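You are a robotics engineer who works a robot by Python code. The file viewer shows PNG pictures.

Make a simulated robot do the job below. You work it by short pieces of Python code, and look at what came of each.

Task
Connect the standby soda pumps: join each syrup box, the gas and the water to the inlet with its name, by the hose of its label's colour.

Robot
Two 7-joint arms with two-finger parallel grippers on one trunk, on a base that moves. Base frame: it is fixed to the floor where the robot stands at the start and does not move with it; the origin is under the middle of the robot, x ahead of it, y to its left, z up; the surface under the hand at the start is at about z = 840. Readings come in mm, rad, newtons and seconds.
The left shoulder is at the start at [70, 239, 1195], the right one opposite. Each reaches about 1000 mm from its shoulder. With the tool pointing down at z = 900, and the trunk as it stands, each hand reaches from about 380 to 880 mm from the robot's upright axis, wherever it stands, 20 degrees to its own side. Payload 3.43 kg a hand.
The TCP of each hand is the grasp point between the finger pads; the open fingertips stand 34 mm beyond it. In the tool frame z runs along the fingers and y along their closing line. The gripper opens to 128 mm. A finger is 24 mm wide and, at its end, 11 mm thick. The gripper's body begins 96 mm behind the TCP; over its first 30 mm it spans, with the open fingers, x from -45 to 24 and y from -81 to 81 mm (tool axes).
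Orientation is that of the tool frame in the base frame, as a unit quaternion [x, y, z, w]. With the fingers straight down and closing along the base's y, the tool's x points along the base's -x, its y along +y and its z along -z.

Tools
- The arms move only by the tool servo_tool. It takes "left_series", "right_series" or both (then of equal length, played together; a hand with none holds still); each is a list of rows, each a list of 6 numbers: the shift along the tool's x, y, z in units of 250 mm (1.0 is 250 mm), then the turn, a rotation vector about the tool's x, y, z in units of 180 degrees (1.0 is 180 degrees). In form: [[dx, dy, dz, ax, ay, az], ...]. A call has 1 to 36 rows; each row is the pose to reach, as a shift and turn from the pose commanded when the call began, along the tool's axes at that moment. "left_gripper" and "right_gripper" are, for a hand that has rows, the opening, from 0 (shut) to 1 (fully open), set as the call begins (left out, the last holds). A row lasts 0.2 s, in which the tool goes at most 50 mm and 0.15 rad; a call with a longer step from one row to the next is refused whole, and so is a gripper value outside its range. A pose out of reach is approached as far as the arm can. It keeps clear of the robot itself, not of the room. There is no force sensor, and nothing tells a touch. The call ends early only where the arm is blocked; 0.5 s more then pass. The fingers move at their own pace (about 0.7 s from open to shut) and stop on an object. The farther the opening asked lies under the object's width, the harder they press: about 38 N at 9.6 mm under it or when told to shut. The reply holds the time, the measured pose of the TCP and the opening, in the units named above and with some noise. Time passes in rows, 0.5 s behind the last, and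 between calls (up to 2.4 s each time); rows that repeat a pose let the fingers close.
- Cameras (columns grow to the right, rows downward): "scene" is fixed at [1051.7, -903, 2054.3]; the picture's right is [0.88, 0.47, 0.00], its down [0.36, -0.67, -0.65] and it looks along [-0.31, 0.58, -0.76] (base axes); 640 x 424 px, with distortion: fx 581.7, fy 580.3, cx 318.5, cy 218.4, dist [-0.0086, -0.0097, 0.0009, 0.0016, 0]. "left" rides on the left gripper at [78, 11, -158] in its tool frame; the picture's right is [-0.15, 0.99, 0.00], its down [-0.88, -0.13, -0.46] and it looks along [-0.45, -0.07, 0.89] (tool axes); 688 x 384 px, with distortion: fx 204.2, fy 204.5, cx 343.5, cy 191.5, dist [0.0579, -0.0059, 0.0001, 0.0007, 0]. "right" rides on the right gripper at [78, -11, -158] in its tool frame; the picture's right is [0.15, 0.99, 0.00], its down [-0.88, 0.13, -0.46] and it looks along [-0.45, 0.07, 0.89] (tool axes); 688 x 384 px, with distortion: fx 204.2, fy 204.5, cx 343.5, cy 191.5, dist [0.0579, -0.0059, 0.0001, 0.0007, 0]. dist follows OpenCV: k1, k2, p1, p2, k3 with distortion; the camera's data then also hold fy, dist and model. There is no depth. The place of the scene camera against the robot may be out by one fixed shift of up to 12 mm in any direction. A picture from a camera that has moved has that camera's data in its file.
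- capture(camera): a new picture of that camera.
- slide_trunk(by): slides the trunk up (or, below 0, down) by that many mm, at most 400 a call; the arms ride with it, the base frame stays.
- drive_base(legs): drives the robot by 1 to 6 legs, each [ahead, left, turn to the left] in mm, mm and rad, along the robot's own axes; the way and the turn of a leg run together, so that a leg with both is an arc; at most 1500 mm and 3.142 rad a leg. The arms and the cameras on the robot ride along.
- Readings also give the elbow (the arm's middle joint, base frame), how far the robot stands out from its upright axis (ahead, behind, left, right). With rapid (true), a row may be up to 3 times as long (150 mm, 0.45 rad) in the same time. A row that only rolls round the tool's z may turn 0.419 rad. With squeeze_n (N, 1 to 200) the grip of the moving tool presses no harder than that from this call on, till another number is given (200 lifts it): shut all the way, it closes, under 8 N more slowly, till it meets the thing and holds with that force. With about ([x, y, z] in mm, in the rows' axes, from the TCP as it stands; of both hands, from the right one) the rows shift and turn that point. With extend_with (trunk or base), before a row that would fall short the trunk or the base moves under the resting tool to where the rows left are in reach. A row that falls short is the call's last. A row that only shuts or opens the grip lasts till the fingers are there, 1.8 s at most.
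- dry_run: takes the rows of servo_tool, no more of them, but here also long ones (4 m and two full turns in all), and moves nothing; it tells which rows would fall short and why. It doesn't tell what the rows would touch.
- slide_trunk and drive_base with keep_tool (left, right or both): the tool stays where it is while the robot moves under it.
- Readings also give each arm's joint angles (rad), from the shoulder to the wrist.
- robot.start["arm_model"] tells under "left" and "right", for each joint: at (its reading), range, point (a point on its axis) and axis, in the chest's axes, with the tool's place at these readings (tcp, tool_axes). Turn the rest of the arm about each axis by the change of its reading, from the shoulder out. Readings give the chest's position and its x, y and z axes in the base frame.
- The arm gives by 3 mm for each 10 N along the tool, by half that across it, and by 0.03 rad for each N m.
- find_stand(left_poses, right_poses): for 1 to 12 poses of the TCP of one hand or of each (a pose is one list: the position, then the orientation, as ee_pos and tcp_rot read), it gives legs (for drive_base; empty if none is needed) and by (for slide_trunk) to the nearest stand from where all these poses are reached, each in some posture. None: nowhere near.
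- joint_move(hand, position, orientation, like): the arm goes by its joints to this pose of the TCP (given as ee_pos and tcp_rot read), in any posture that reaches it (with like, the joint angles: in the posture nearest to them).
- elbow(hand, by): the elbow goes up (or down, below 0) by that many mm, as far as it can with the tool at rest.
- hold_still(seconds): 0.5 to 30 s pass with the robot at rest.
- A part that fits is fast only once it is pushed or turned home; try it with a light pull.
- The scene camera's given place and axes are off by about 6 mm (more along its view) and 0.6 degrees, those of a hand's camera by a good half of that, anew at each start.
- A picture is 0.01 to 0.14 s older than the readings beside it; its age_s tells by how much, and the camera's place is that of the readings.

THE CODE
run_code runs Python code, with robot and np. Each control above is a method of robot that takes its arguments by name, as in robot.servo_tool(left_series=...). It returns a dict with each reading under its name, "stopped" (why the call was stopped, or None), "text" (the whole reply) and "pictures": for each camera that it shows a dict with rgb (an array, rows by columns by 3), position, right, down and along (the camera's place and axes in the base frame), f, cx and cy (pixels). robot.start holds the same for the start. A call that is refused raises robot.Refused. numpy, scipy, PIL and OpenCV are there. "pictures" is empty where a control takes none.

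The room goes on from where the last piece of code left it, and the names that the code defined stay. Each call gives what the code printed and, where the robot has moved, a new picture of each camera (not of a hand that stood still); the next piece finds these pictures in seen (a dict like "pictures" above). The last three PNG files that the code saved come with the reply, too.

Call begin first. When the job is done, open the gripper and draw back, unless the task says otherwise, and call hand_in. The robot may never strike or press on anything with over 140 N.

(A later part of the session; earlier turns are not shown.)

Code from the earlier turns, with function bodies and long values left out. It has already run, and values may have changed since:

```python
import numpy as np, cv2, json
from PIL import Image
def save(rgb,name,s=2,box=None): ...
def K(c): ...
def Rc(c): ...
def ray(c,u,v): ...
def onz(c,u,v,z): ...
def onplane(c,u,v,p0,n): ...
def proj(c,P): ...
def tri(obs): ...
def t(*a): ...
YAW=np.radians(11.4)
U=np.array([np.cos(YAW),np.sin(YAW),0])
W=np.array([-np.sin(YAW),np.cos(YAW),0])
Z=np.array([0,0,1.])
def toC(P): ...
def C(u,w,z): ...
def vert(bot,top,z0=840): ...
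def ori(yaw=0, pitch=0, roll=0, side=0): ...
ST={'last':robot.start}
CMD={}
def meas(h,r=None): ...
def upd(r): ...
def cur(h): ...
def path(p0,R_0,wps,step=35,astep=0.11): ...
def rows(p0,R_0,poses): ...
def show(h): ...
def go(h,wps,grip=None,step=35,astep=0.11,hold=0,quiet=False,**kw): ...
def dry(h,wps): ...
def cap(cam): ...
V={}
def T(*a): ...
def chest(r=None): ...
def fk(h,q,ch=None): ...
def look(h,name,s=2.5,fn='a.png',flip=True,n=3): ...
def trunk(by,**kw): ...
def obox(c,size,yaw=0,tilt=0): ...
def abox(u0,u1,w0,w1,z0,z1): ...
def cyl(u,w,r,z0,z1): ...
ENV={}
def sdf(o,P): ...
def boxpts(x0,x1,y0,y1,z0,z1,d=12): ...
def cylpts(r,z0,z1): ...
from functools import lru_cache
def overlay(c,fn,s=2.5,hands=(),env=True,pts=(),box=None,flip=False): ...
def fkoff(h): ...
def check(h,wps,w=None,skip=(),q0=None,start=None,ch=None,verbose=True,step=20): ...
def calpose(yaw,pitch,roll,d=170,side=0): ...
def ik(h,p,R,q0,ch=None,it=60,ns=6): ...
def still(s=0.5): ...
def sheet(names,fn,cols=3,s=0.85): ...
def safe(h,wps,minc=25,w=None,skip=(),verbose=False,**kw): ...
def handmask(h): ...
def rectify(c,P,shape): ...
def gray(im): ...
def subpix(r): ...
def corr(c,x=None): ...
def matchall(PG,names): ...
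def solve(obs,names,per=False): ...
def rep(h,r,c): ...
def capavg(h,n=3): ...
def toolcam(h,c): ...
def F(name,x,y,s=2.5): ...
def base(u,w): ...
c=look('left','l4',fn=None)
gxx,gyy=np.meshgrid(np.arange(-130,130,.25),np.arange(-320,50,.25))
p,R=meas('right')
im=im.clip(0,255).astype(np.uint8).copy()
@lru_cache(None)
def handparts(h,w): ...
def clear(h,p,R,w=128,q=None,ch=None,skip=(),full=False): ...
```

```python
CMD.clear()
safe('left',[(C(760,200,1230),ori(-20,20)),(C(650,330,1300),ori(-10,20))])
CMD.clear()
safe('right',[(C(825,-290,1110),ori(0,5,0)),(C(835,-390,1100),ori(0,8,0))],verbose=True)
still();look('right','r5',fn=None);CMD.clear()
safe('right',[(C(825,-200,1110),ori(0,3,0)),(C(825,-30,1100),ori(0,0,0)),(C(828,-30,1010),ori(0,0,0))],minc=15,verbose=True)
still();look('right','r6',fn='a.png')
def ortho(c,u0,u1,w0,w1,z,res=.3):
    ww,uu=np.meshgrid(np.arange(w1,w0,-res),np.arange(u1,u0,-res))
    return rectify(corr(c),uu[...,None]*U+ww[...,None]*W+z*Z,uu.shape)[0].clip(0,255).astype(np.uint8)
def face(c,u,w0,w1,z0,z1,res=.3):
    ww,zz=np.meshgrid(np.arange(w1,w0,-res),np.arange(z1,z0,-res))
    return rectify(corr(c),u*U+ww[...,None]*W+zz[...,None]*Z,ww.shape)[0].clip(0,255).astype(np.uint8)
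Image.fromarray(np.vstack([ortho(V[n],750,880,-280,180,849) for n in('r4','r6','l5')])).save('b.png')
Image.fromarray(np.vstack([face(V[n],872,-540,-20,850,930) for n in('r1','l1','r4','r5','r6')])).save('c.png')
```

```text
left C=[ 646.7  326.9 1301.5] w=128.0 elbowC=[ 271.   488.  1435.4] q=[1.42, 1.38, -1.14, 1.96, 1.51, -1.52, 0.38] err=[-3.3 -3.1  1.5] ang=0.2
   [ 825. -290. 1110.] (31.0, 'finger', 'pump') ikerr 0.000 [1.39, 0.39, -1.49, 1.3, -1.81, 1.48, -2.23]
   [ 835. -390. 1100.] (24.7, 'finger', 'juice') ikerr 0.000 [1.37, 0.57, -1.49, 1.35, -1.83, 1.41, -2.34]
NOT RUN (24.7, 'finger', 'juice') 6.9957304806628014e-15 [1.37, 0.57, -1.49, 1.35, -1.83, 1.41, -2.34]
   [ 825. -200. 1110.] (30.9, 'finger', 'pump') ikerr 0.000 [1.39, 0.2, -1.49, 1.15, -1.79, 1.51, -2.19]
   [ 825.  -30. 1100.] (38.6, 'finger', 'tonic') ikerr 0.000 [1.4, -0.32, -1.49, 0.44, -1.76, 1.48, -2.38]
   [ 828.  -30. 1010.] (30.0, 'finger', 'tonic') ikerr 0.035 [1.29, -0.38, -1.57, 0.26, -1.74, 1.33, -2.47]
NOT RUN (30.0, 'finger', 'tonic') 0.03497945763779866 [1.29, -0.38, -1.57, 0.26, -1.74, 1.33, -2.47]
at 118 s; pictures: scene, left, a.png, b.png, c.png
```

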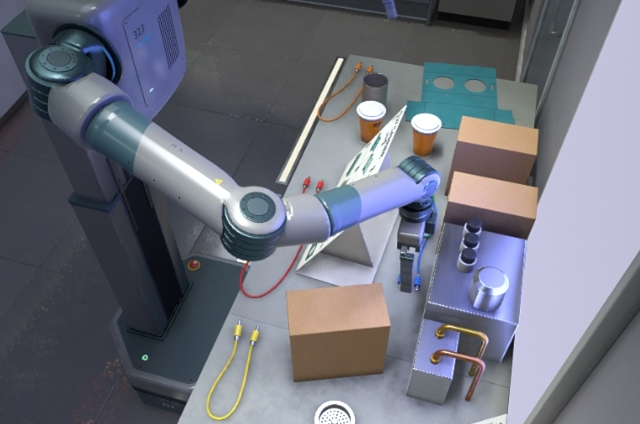

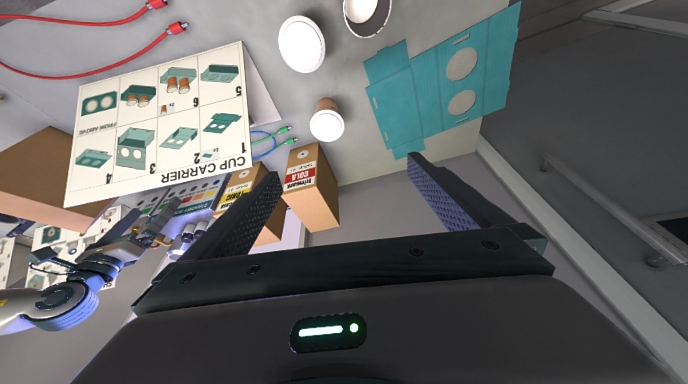

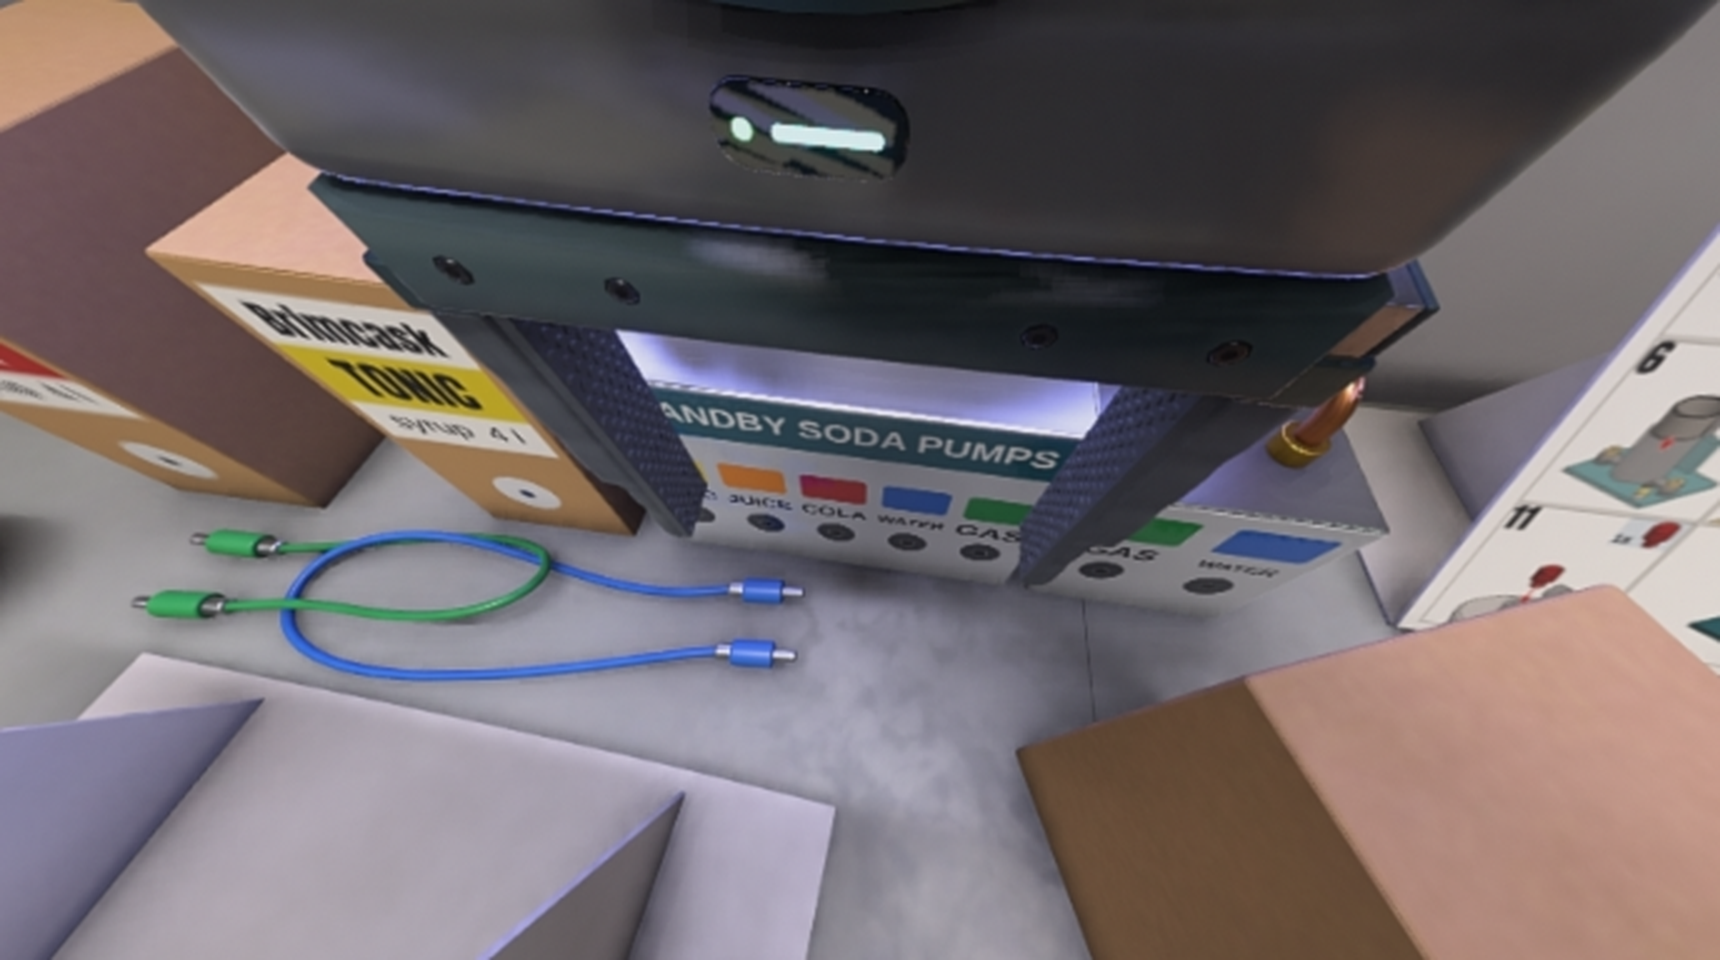

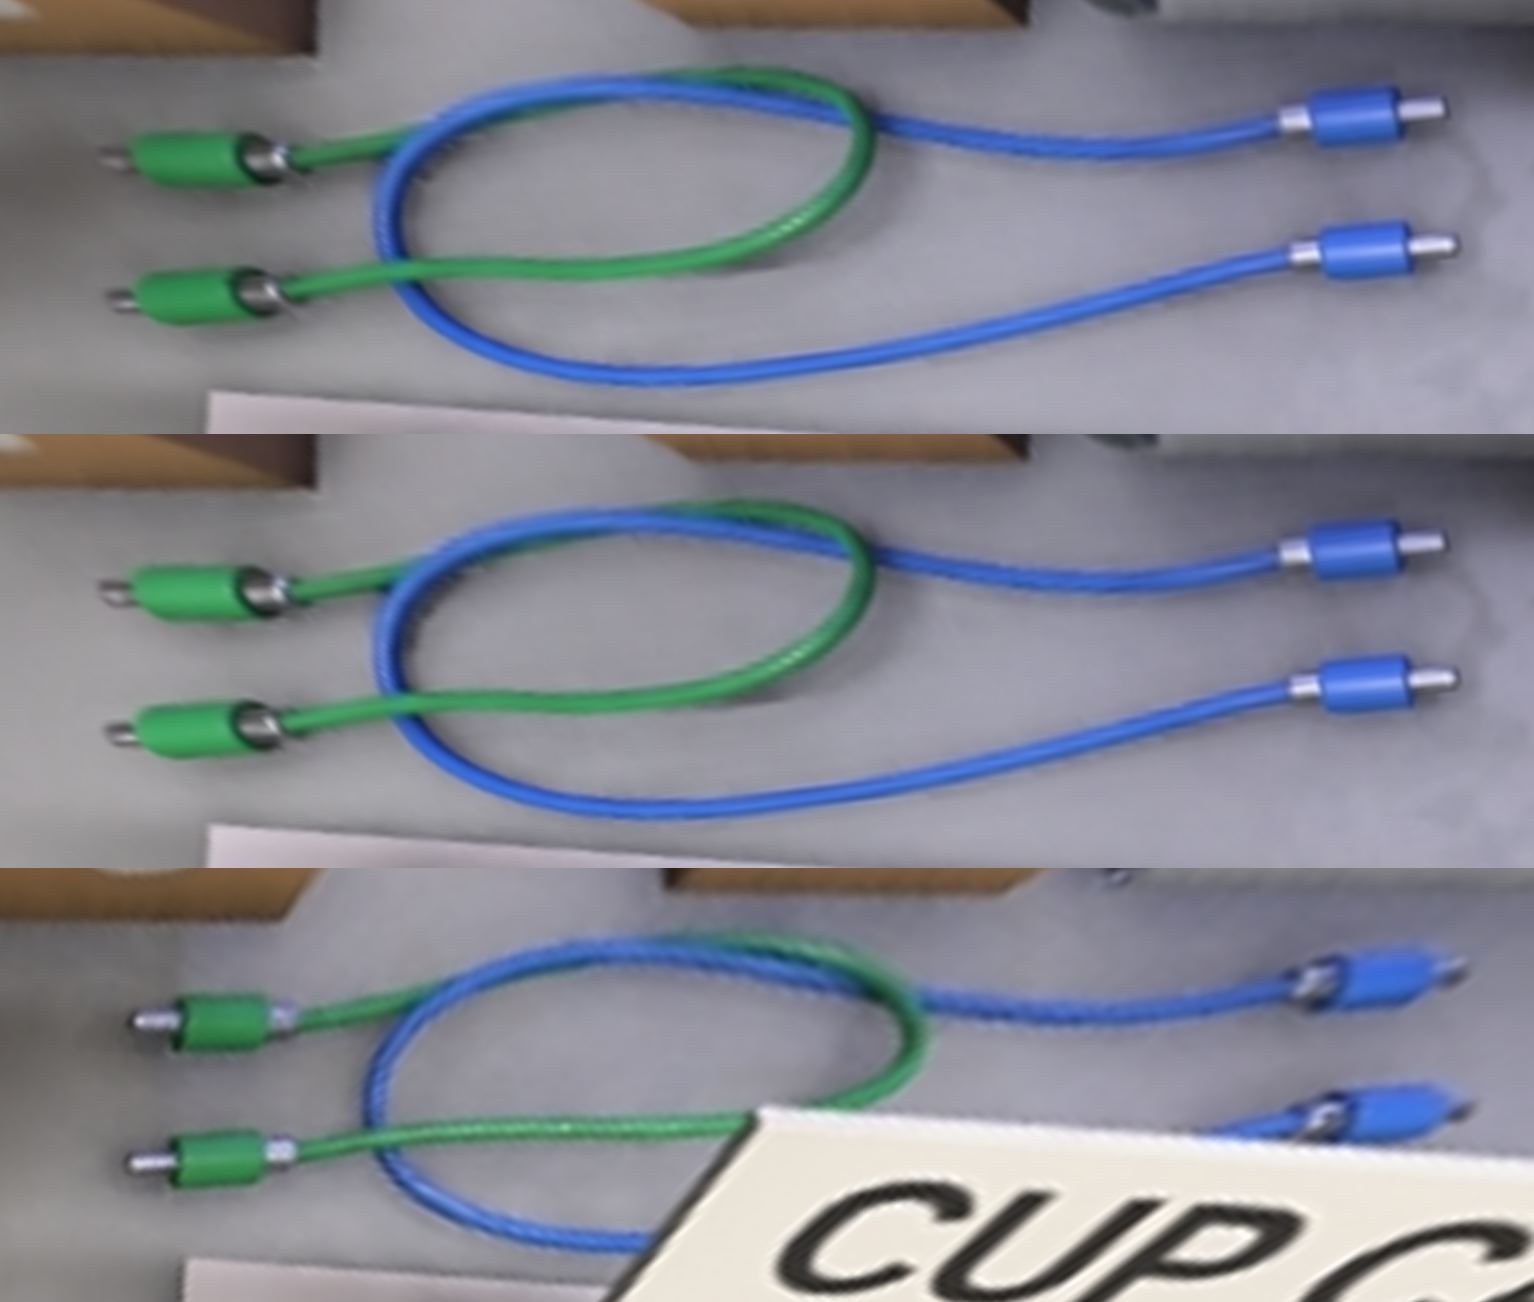

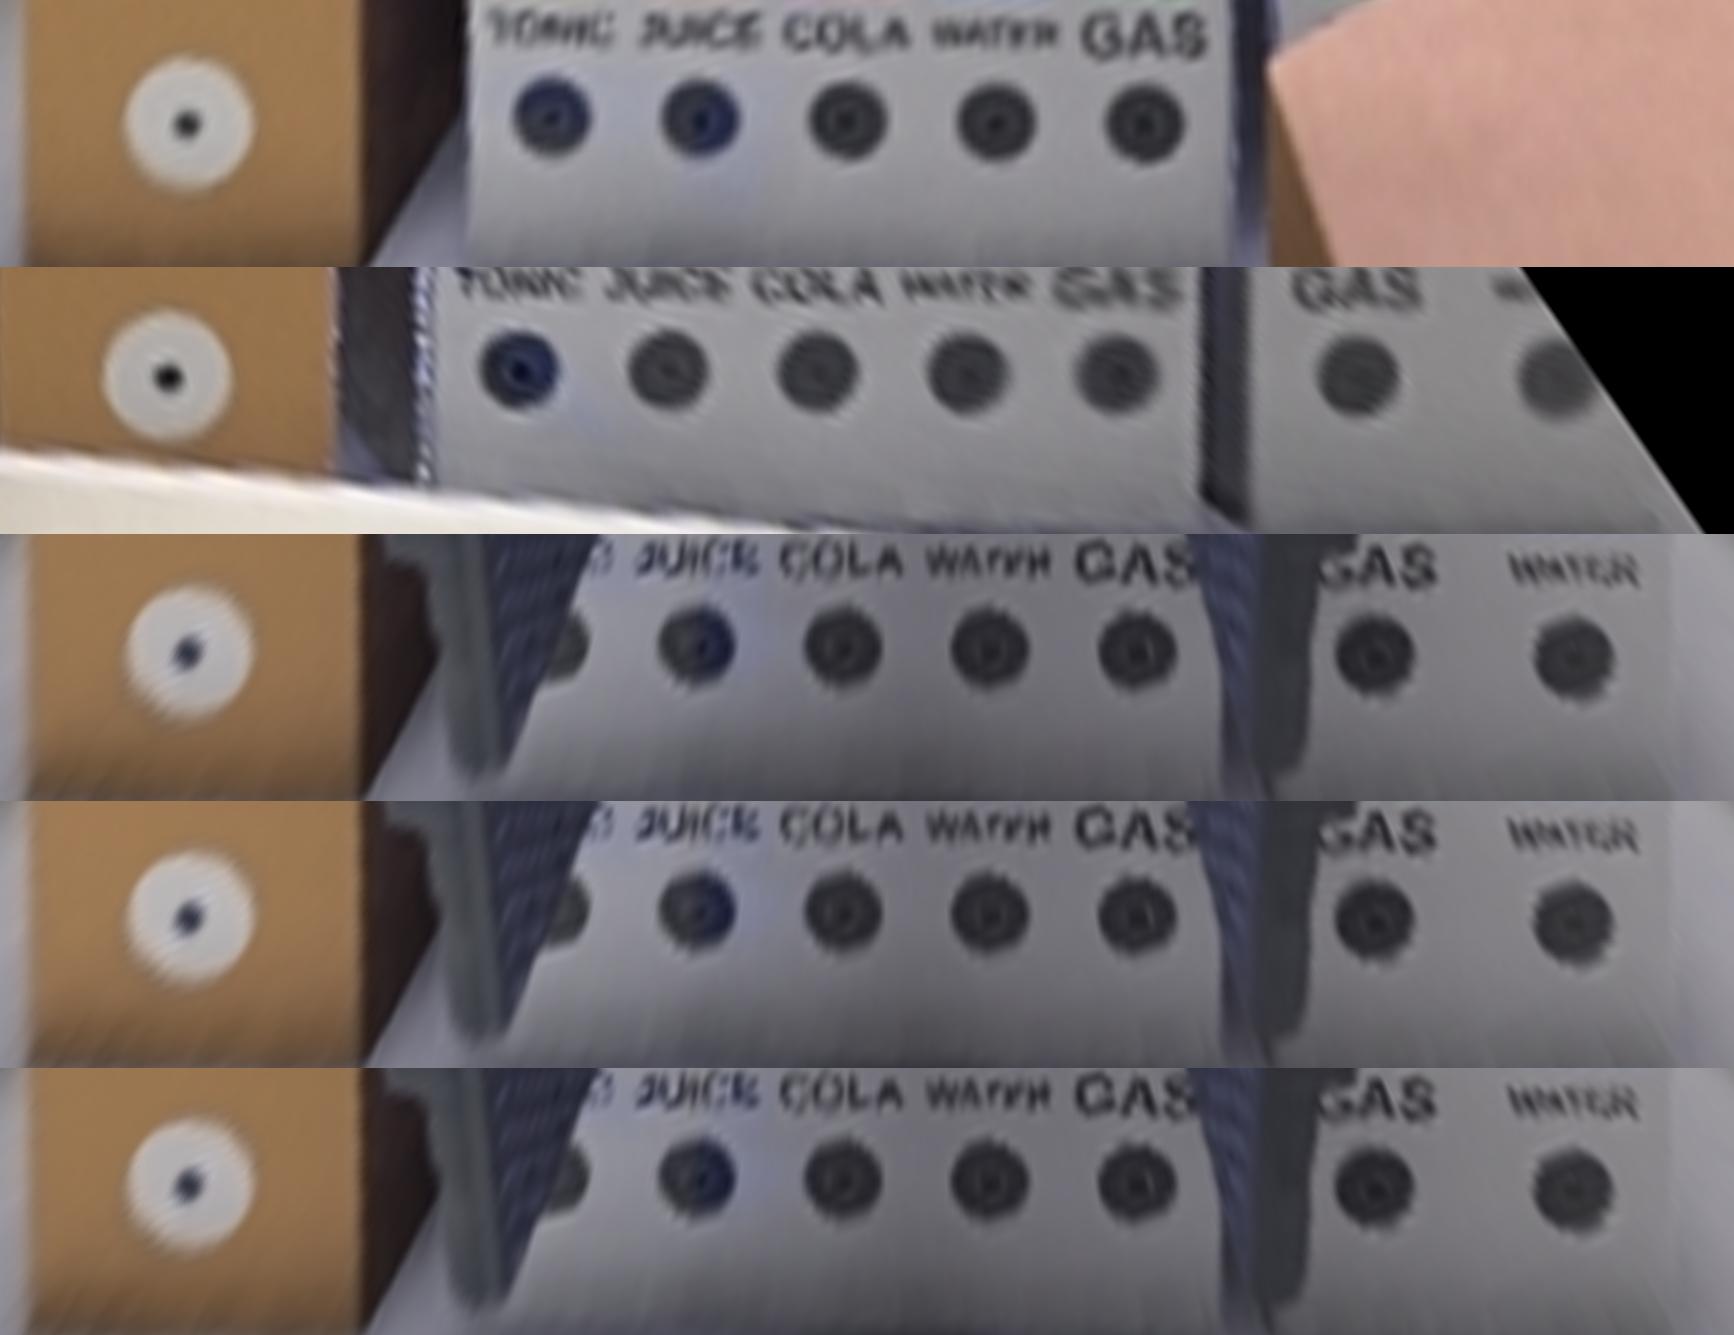

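```python
CMD.clear()
if safe('right',[(C(825,-290,1120),ori(0,5,0)),(C(850,-420,1130),ori(5,12,0))]):
    still();look('right','r5',fn=None);CMD.clear()
if safe('right',[(C(825,-200,1130),ori(0,3,0)),(C(825,-150,1020),ori(0,3,0))],minc=20):
    still();look('right','r6',fn=None);CMD.clear()
if safe('right',[(C(820,-200,1170),ori(0,3,0)),(C(760,-330,1250),ori(0,20,0)),(C(780,-360,1150),ori(0,40,0))],minc=20):
    still();look('right','r7',fn=None);CMD.clear()
if safe('right',[(C(760,-400,1250),ori(0,25,0)),(C(650,-520,1300),ori(0,15,20))]): CMD.clear()
if safe('left',[(C(810,40,1200),ori(0,5,0)),(C(825,30,1020),ori(0,0,0))],minc=20):
    still();look('left','l6',fn='a.png');CMD.clear()
if safe('left',[(C(820,0,1150),ori(0,0,0)),(C(825,-200,1150),ori(-10,5,0)),(C(825,-250,1040),ori(-10,3,0))],minc=20):
    still();look('left','l7',fn=None);CMD.clear()
if safe('left',[(C(820,-230,1170),ori(-10,5,0)),(C(780,200,1220),ori(-10,20,0)),(C(800,230,1110),ori(-10,30,0))],minc=20):
    still();look('left','l8',fn=None);CMD.clear()
vs=[n for n in('r4','r5','r6','r7','l5','l6','l7','l8') if n in V];print(vs)
Image.fromarray(np.vstack([face(V[n],877,-540,200,860,920,.42) for n in vs])).save('c.png')
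```

```text
right C=[ 849.7 -420.8 1131.1] w=128.0 elbowC=[ 529.2 -633.5 1379.4] q=[1.4, 0.63, -1.47, 1.38, -1.84, 1.37, -2.46] err=[-0.3 -0.8  1.1] ang=0.3
right C=[ 823.6 -145.8 1019.2] w=128.0 elbowC=[ 581.3 -391.4 1320.7] q=[1.29, 0.04, -1.56, 0.93, -1.84, 1.38, -2.22] err=[-1.4  4.2 -0.8] ang=0.2
right C=[ 782.  -364.2 1153. ] w=128.0 elbowC=[ 495.  -674.7 1359. ] q=[1.33, 0.76, -1.54, 2.01, -2.47, 1.33, -1.78] err=[ 2.  -4.2  3. ] ang=0.3
right C=[ 647.  -521.3 1294.6] w=128.0 elbowC=[ 375.6 -781.2 1449. ] q=[1.59, 1.14, -1.33, 2.12, -1.65, 1.63, -1.82] err=[-3.  -1.3 -5.4] ang=0.4
left C=[ 825.8   28.  1021.4] w=128.0 elbowC=[ 545.9  219.2 1302.3] q=[1.21, 0.42, -1.38, 1.13, 1.25, -1.47, 0.69] err=[ 0.8 -2.   1.4] ang=0.4
NOT RUN (18.4, 'finger', 'pump') 5.57794537143178e-12 [1.27, -0.13, -1.43, 0.75, 1.21, -1.43, 0.69]
left C=[ 798.8  234.8 1106.8] w=128.0 elbowC=[ 387.2  426.3 1345.5] q=[1.15, 1.04, -1.3, 1.7, 1.09, -1.04, 0.54] err=[-1.2  4.8 -3.2] ang=0.3
['r4', 'r5', 'r6', 'r7', 'l5', 'l6', 'l8']
at 142 s; pictures: scene, right, left, a.png, c.png
```

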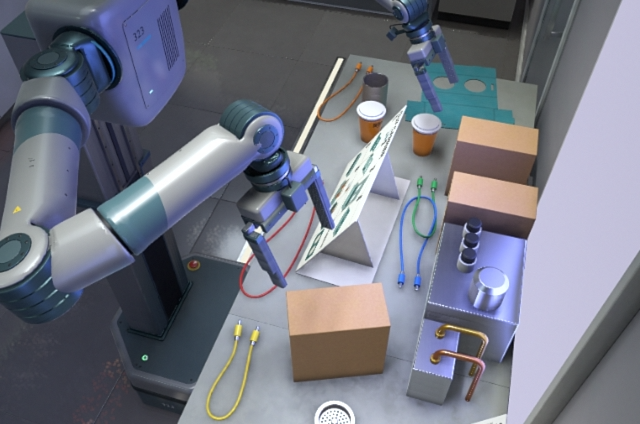

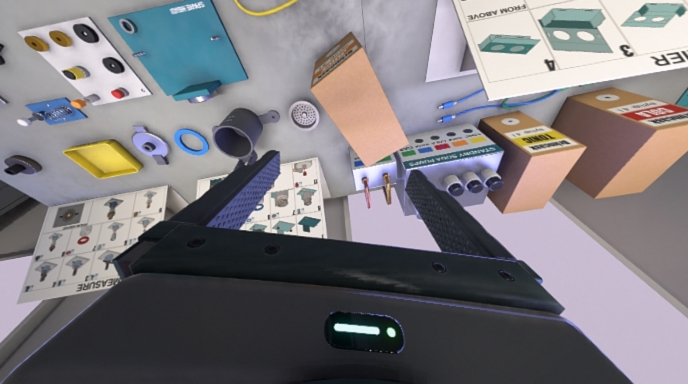

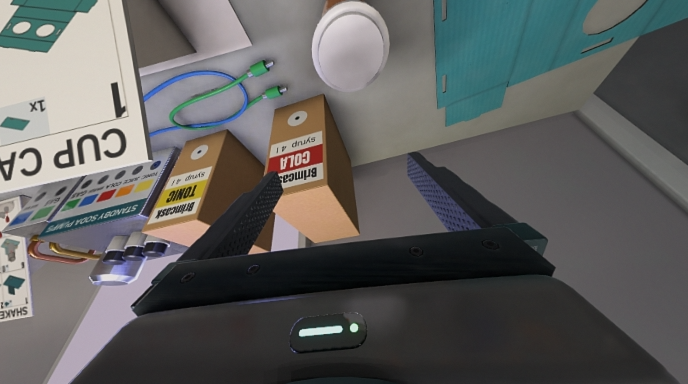

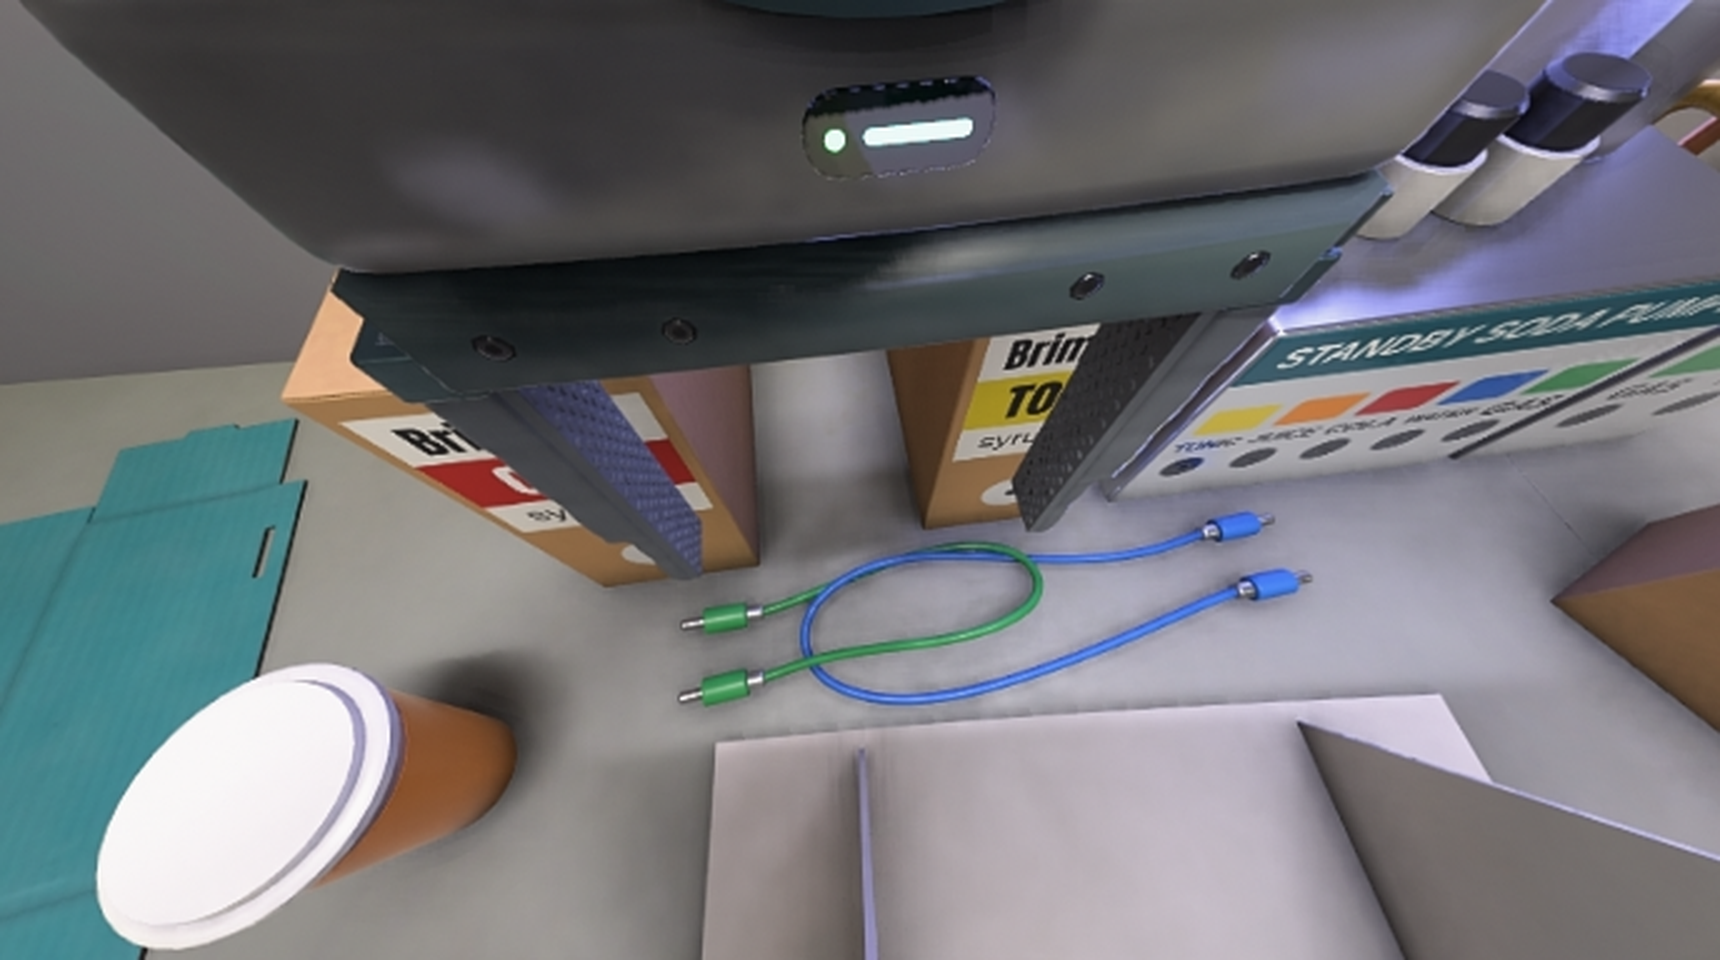

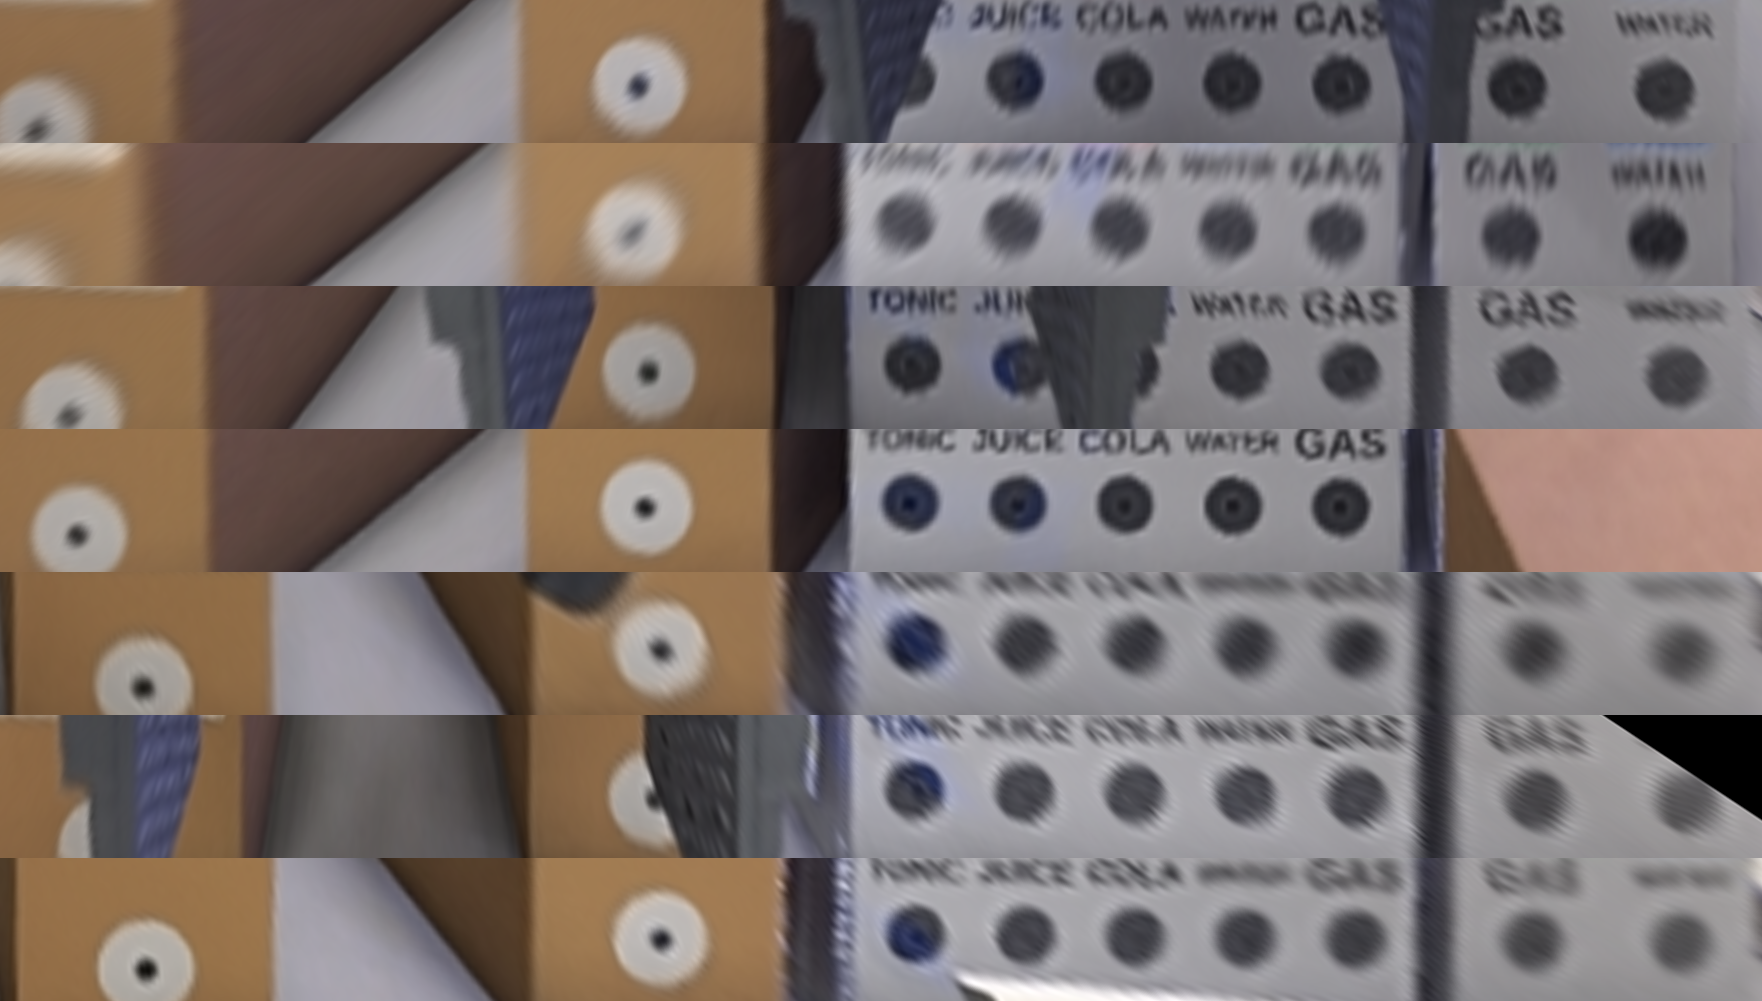

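```python
from scipy import ndimage as ndi
def findring(c,P,n,dark=True,rad=12.2,res=.25,sr=9):
    # centre of a socket's ring in the plane through P with the outward normal n
    n=np.array(n,float);a=np.cross(Z,n);a/=np.linalg.norm(a)
    L=rad+5+sr;g=np.arange(-L,L+1e-6,res);xx,yy=np.meshgrid(g,g)
    im,m=rectify(corr(c),P+xx[...,None]*a+yy[...,None]*Z,xx.shape)
    im=im[...,:2].mean(2) if dark else im[...,2]
    g2=np.arange(-rad-4,rad+4+1e-6,res);r=np.hypot(*np.meshgrid(g2,g2))
    tp=1/(1+np.exp((r-rad)/.8))
    if not dark: tp=tp-1/(1+np.exp((r-3.5)/.8))
    tp=(-tp if dark else tp).astype(np.float32)
    s=subpix(cv2.matchTemplate(np.ascontiguousarray(im,dtype=np.float32),tp,cv2.TM_CCOEFF_NORMED))
    if s is None: return None
    Q=P+(s[0]*res-L+rad+4)*a+(s[1]*res-L+rad+4)*Z
    return Q,s[2]
SK={'cola':C(864,143,888),'tonic':C(872,-74,888),'iT':C(874,-183,888),'iJ':C(874,-228,888),'iC':C(874,-273,888),'iW':C(874,-318,888),'iG':C(874,-363,888),'gas':C(873,-440,888),'water':C(873,-500,888)}
for it in range(2):
  for k,P in SK.items():
    ob=[];nm=[]
    for n in vs:
        dark=k not in('cola','tonic')
        f=findring(V[n],P,-U,dark,12.2 if dark else 19.5)
        if f and f[1]>.9: ob.append((V[n],*proj(V[n],f[0])[0]));nm.append(n)
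    Q,e=tri(ob);SK[k]=Q
    if it: print(k,toC(Q),dict(zip(nm,e)))
Image.fromarray(np.vstack([ortho(V[n],770,870,-280,180,849) for n in('r4','r6','l6','l8')])).save('b.png')
```

```text
cola [866.2 144.7 890.7] {'r4': 0.6, 'r5': 0.5, 'r6': 0.7, 'r7': 0.4, 'l5': 1.1, 'l8': 0.9}
tonic [874.4 -73.8 890.7] {'r4': 0.6, 'r5': 0.2, 'r6': 0.4, 'r7': 0.4, 'l5': 1.2, 'l8': 0.9}
iT [ 876.1 -182.8  890.1] {'r5': 0.4, 'r6': 0.5, 'r7': 0.2, 'l5': 1.1, 'l6': 0.3, 'l8': 1.0}
iJ [ 875.7 -227.9  890.1] {'r4': 0.6, 'r5': 0.3, 'r7': 0.4, 'l5': 1.2, 'l6': 0.3, 'l8': 0.8}
iC [ 875.3 -272.8  890.4] {'r4': 0.7, 'r5': 0.3, 'r7': 0.3, 'l5': 1.4, 'l6': 0.3, 'l8': 1.1}
iW [ 874.9 -317.7  890.4] {'r4': 0.8, 'r5': 0.3, 'r6': 0.4, 'r7': 0.6, 'l5': 1.5, 'l6': 0.3, 'l8': 1.0}
iG [ 874.6 -362.8  890.3] {'r4': 0.8, 'r5': 0.4, 'r6': 0.4, 'r7': 0.4, 'l5': 1.5, 'l6': 0.4, 'l8': 1.0}
gas [ 874.  -434.4  890.3] {'r4': 0.6, 'r5': 0.4, 'r6': 0.4, 'l5': 1.4, 'l6': 0.5, 'l8': 1.2}
water [ 873.5 -494.3  890.1] {'r4': 0.6, 'r5': 0.3, 'r6': 0.3, 'l5': 1.4, 'l8': 0.9}
at 142 s; pictures: b.png
```

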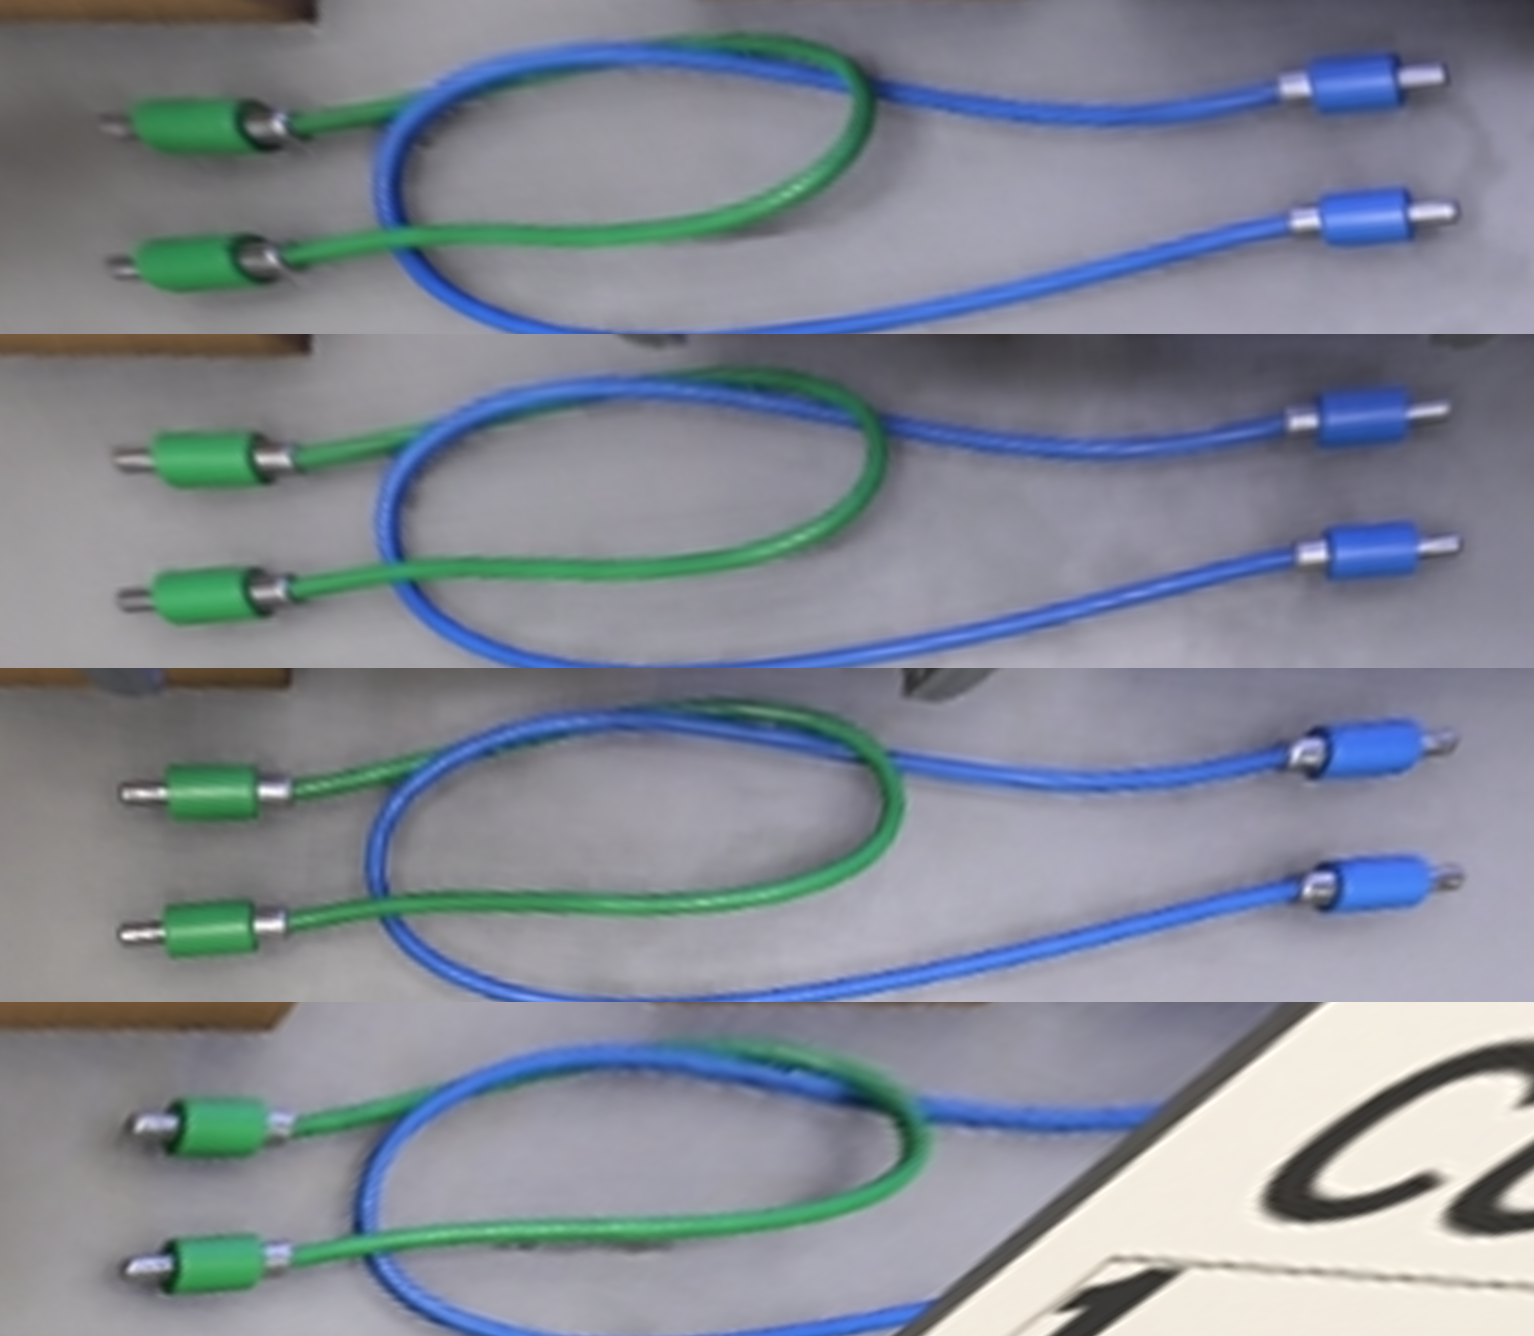

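```python
CMD.clear()
safe('left',[(C(760,230,1230),ori(-10,20)),(C(650,260,1300),ori(0,15))]);CMD.clear()
if safe('right',[(C(520,-580,1200),ori(10,15,10)),(C(520,-560,1030),ori(15,20,0))],verbose=True):
    still();look('right','r8',fn='a.png')
for n,fn in(('r5','b.png'),('r7','c.png')):
    overlay(V[n],fn,flip=True)
```

```text
left C=[ 647.5  260.8 1301.3] w=128.0 elbowC=[ 330.9  468.4 1432.1] q=[1.46, 1.23, -1.17, 2.02, 1.49, -1.66, 0.75] err=[-2.5  0.8  1.3] ang=0.3
   [ 520. -580. 1200.] (142.7, 'finger', 'juice') ikerr 0.000 [1.44, 1.53, -1.46, 2.42, -1.77, 1.37, -2.23]
   [ 520. -560. 1030.] (70.2, 'finger', 'juice') ikerr 0.000 [1.12, 1.43, -1.73, 2.33, -2.35, 0.95, -2.26]
right C=[ 524.8 -560.1 1029.9] w=128.0 elbowC=[ 251.4 -825.8 1389.2] q=[1.07, 1.41, -1.68, 2.31, -2.35, 0.96, -2.26] err=[ 4.8 -0.1 -0.1] ang=0.3
at 147 s; pictures: scene, right, left, a.png, b.png, c.png
```

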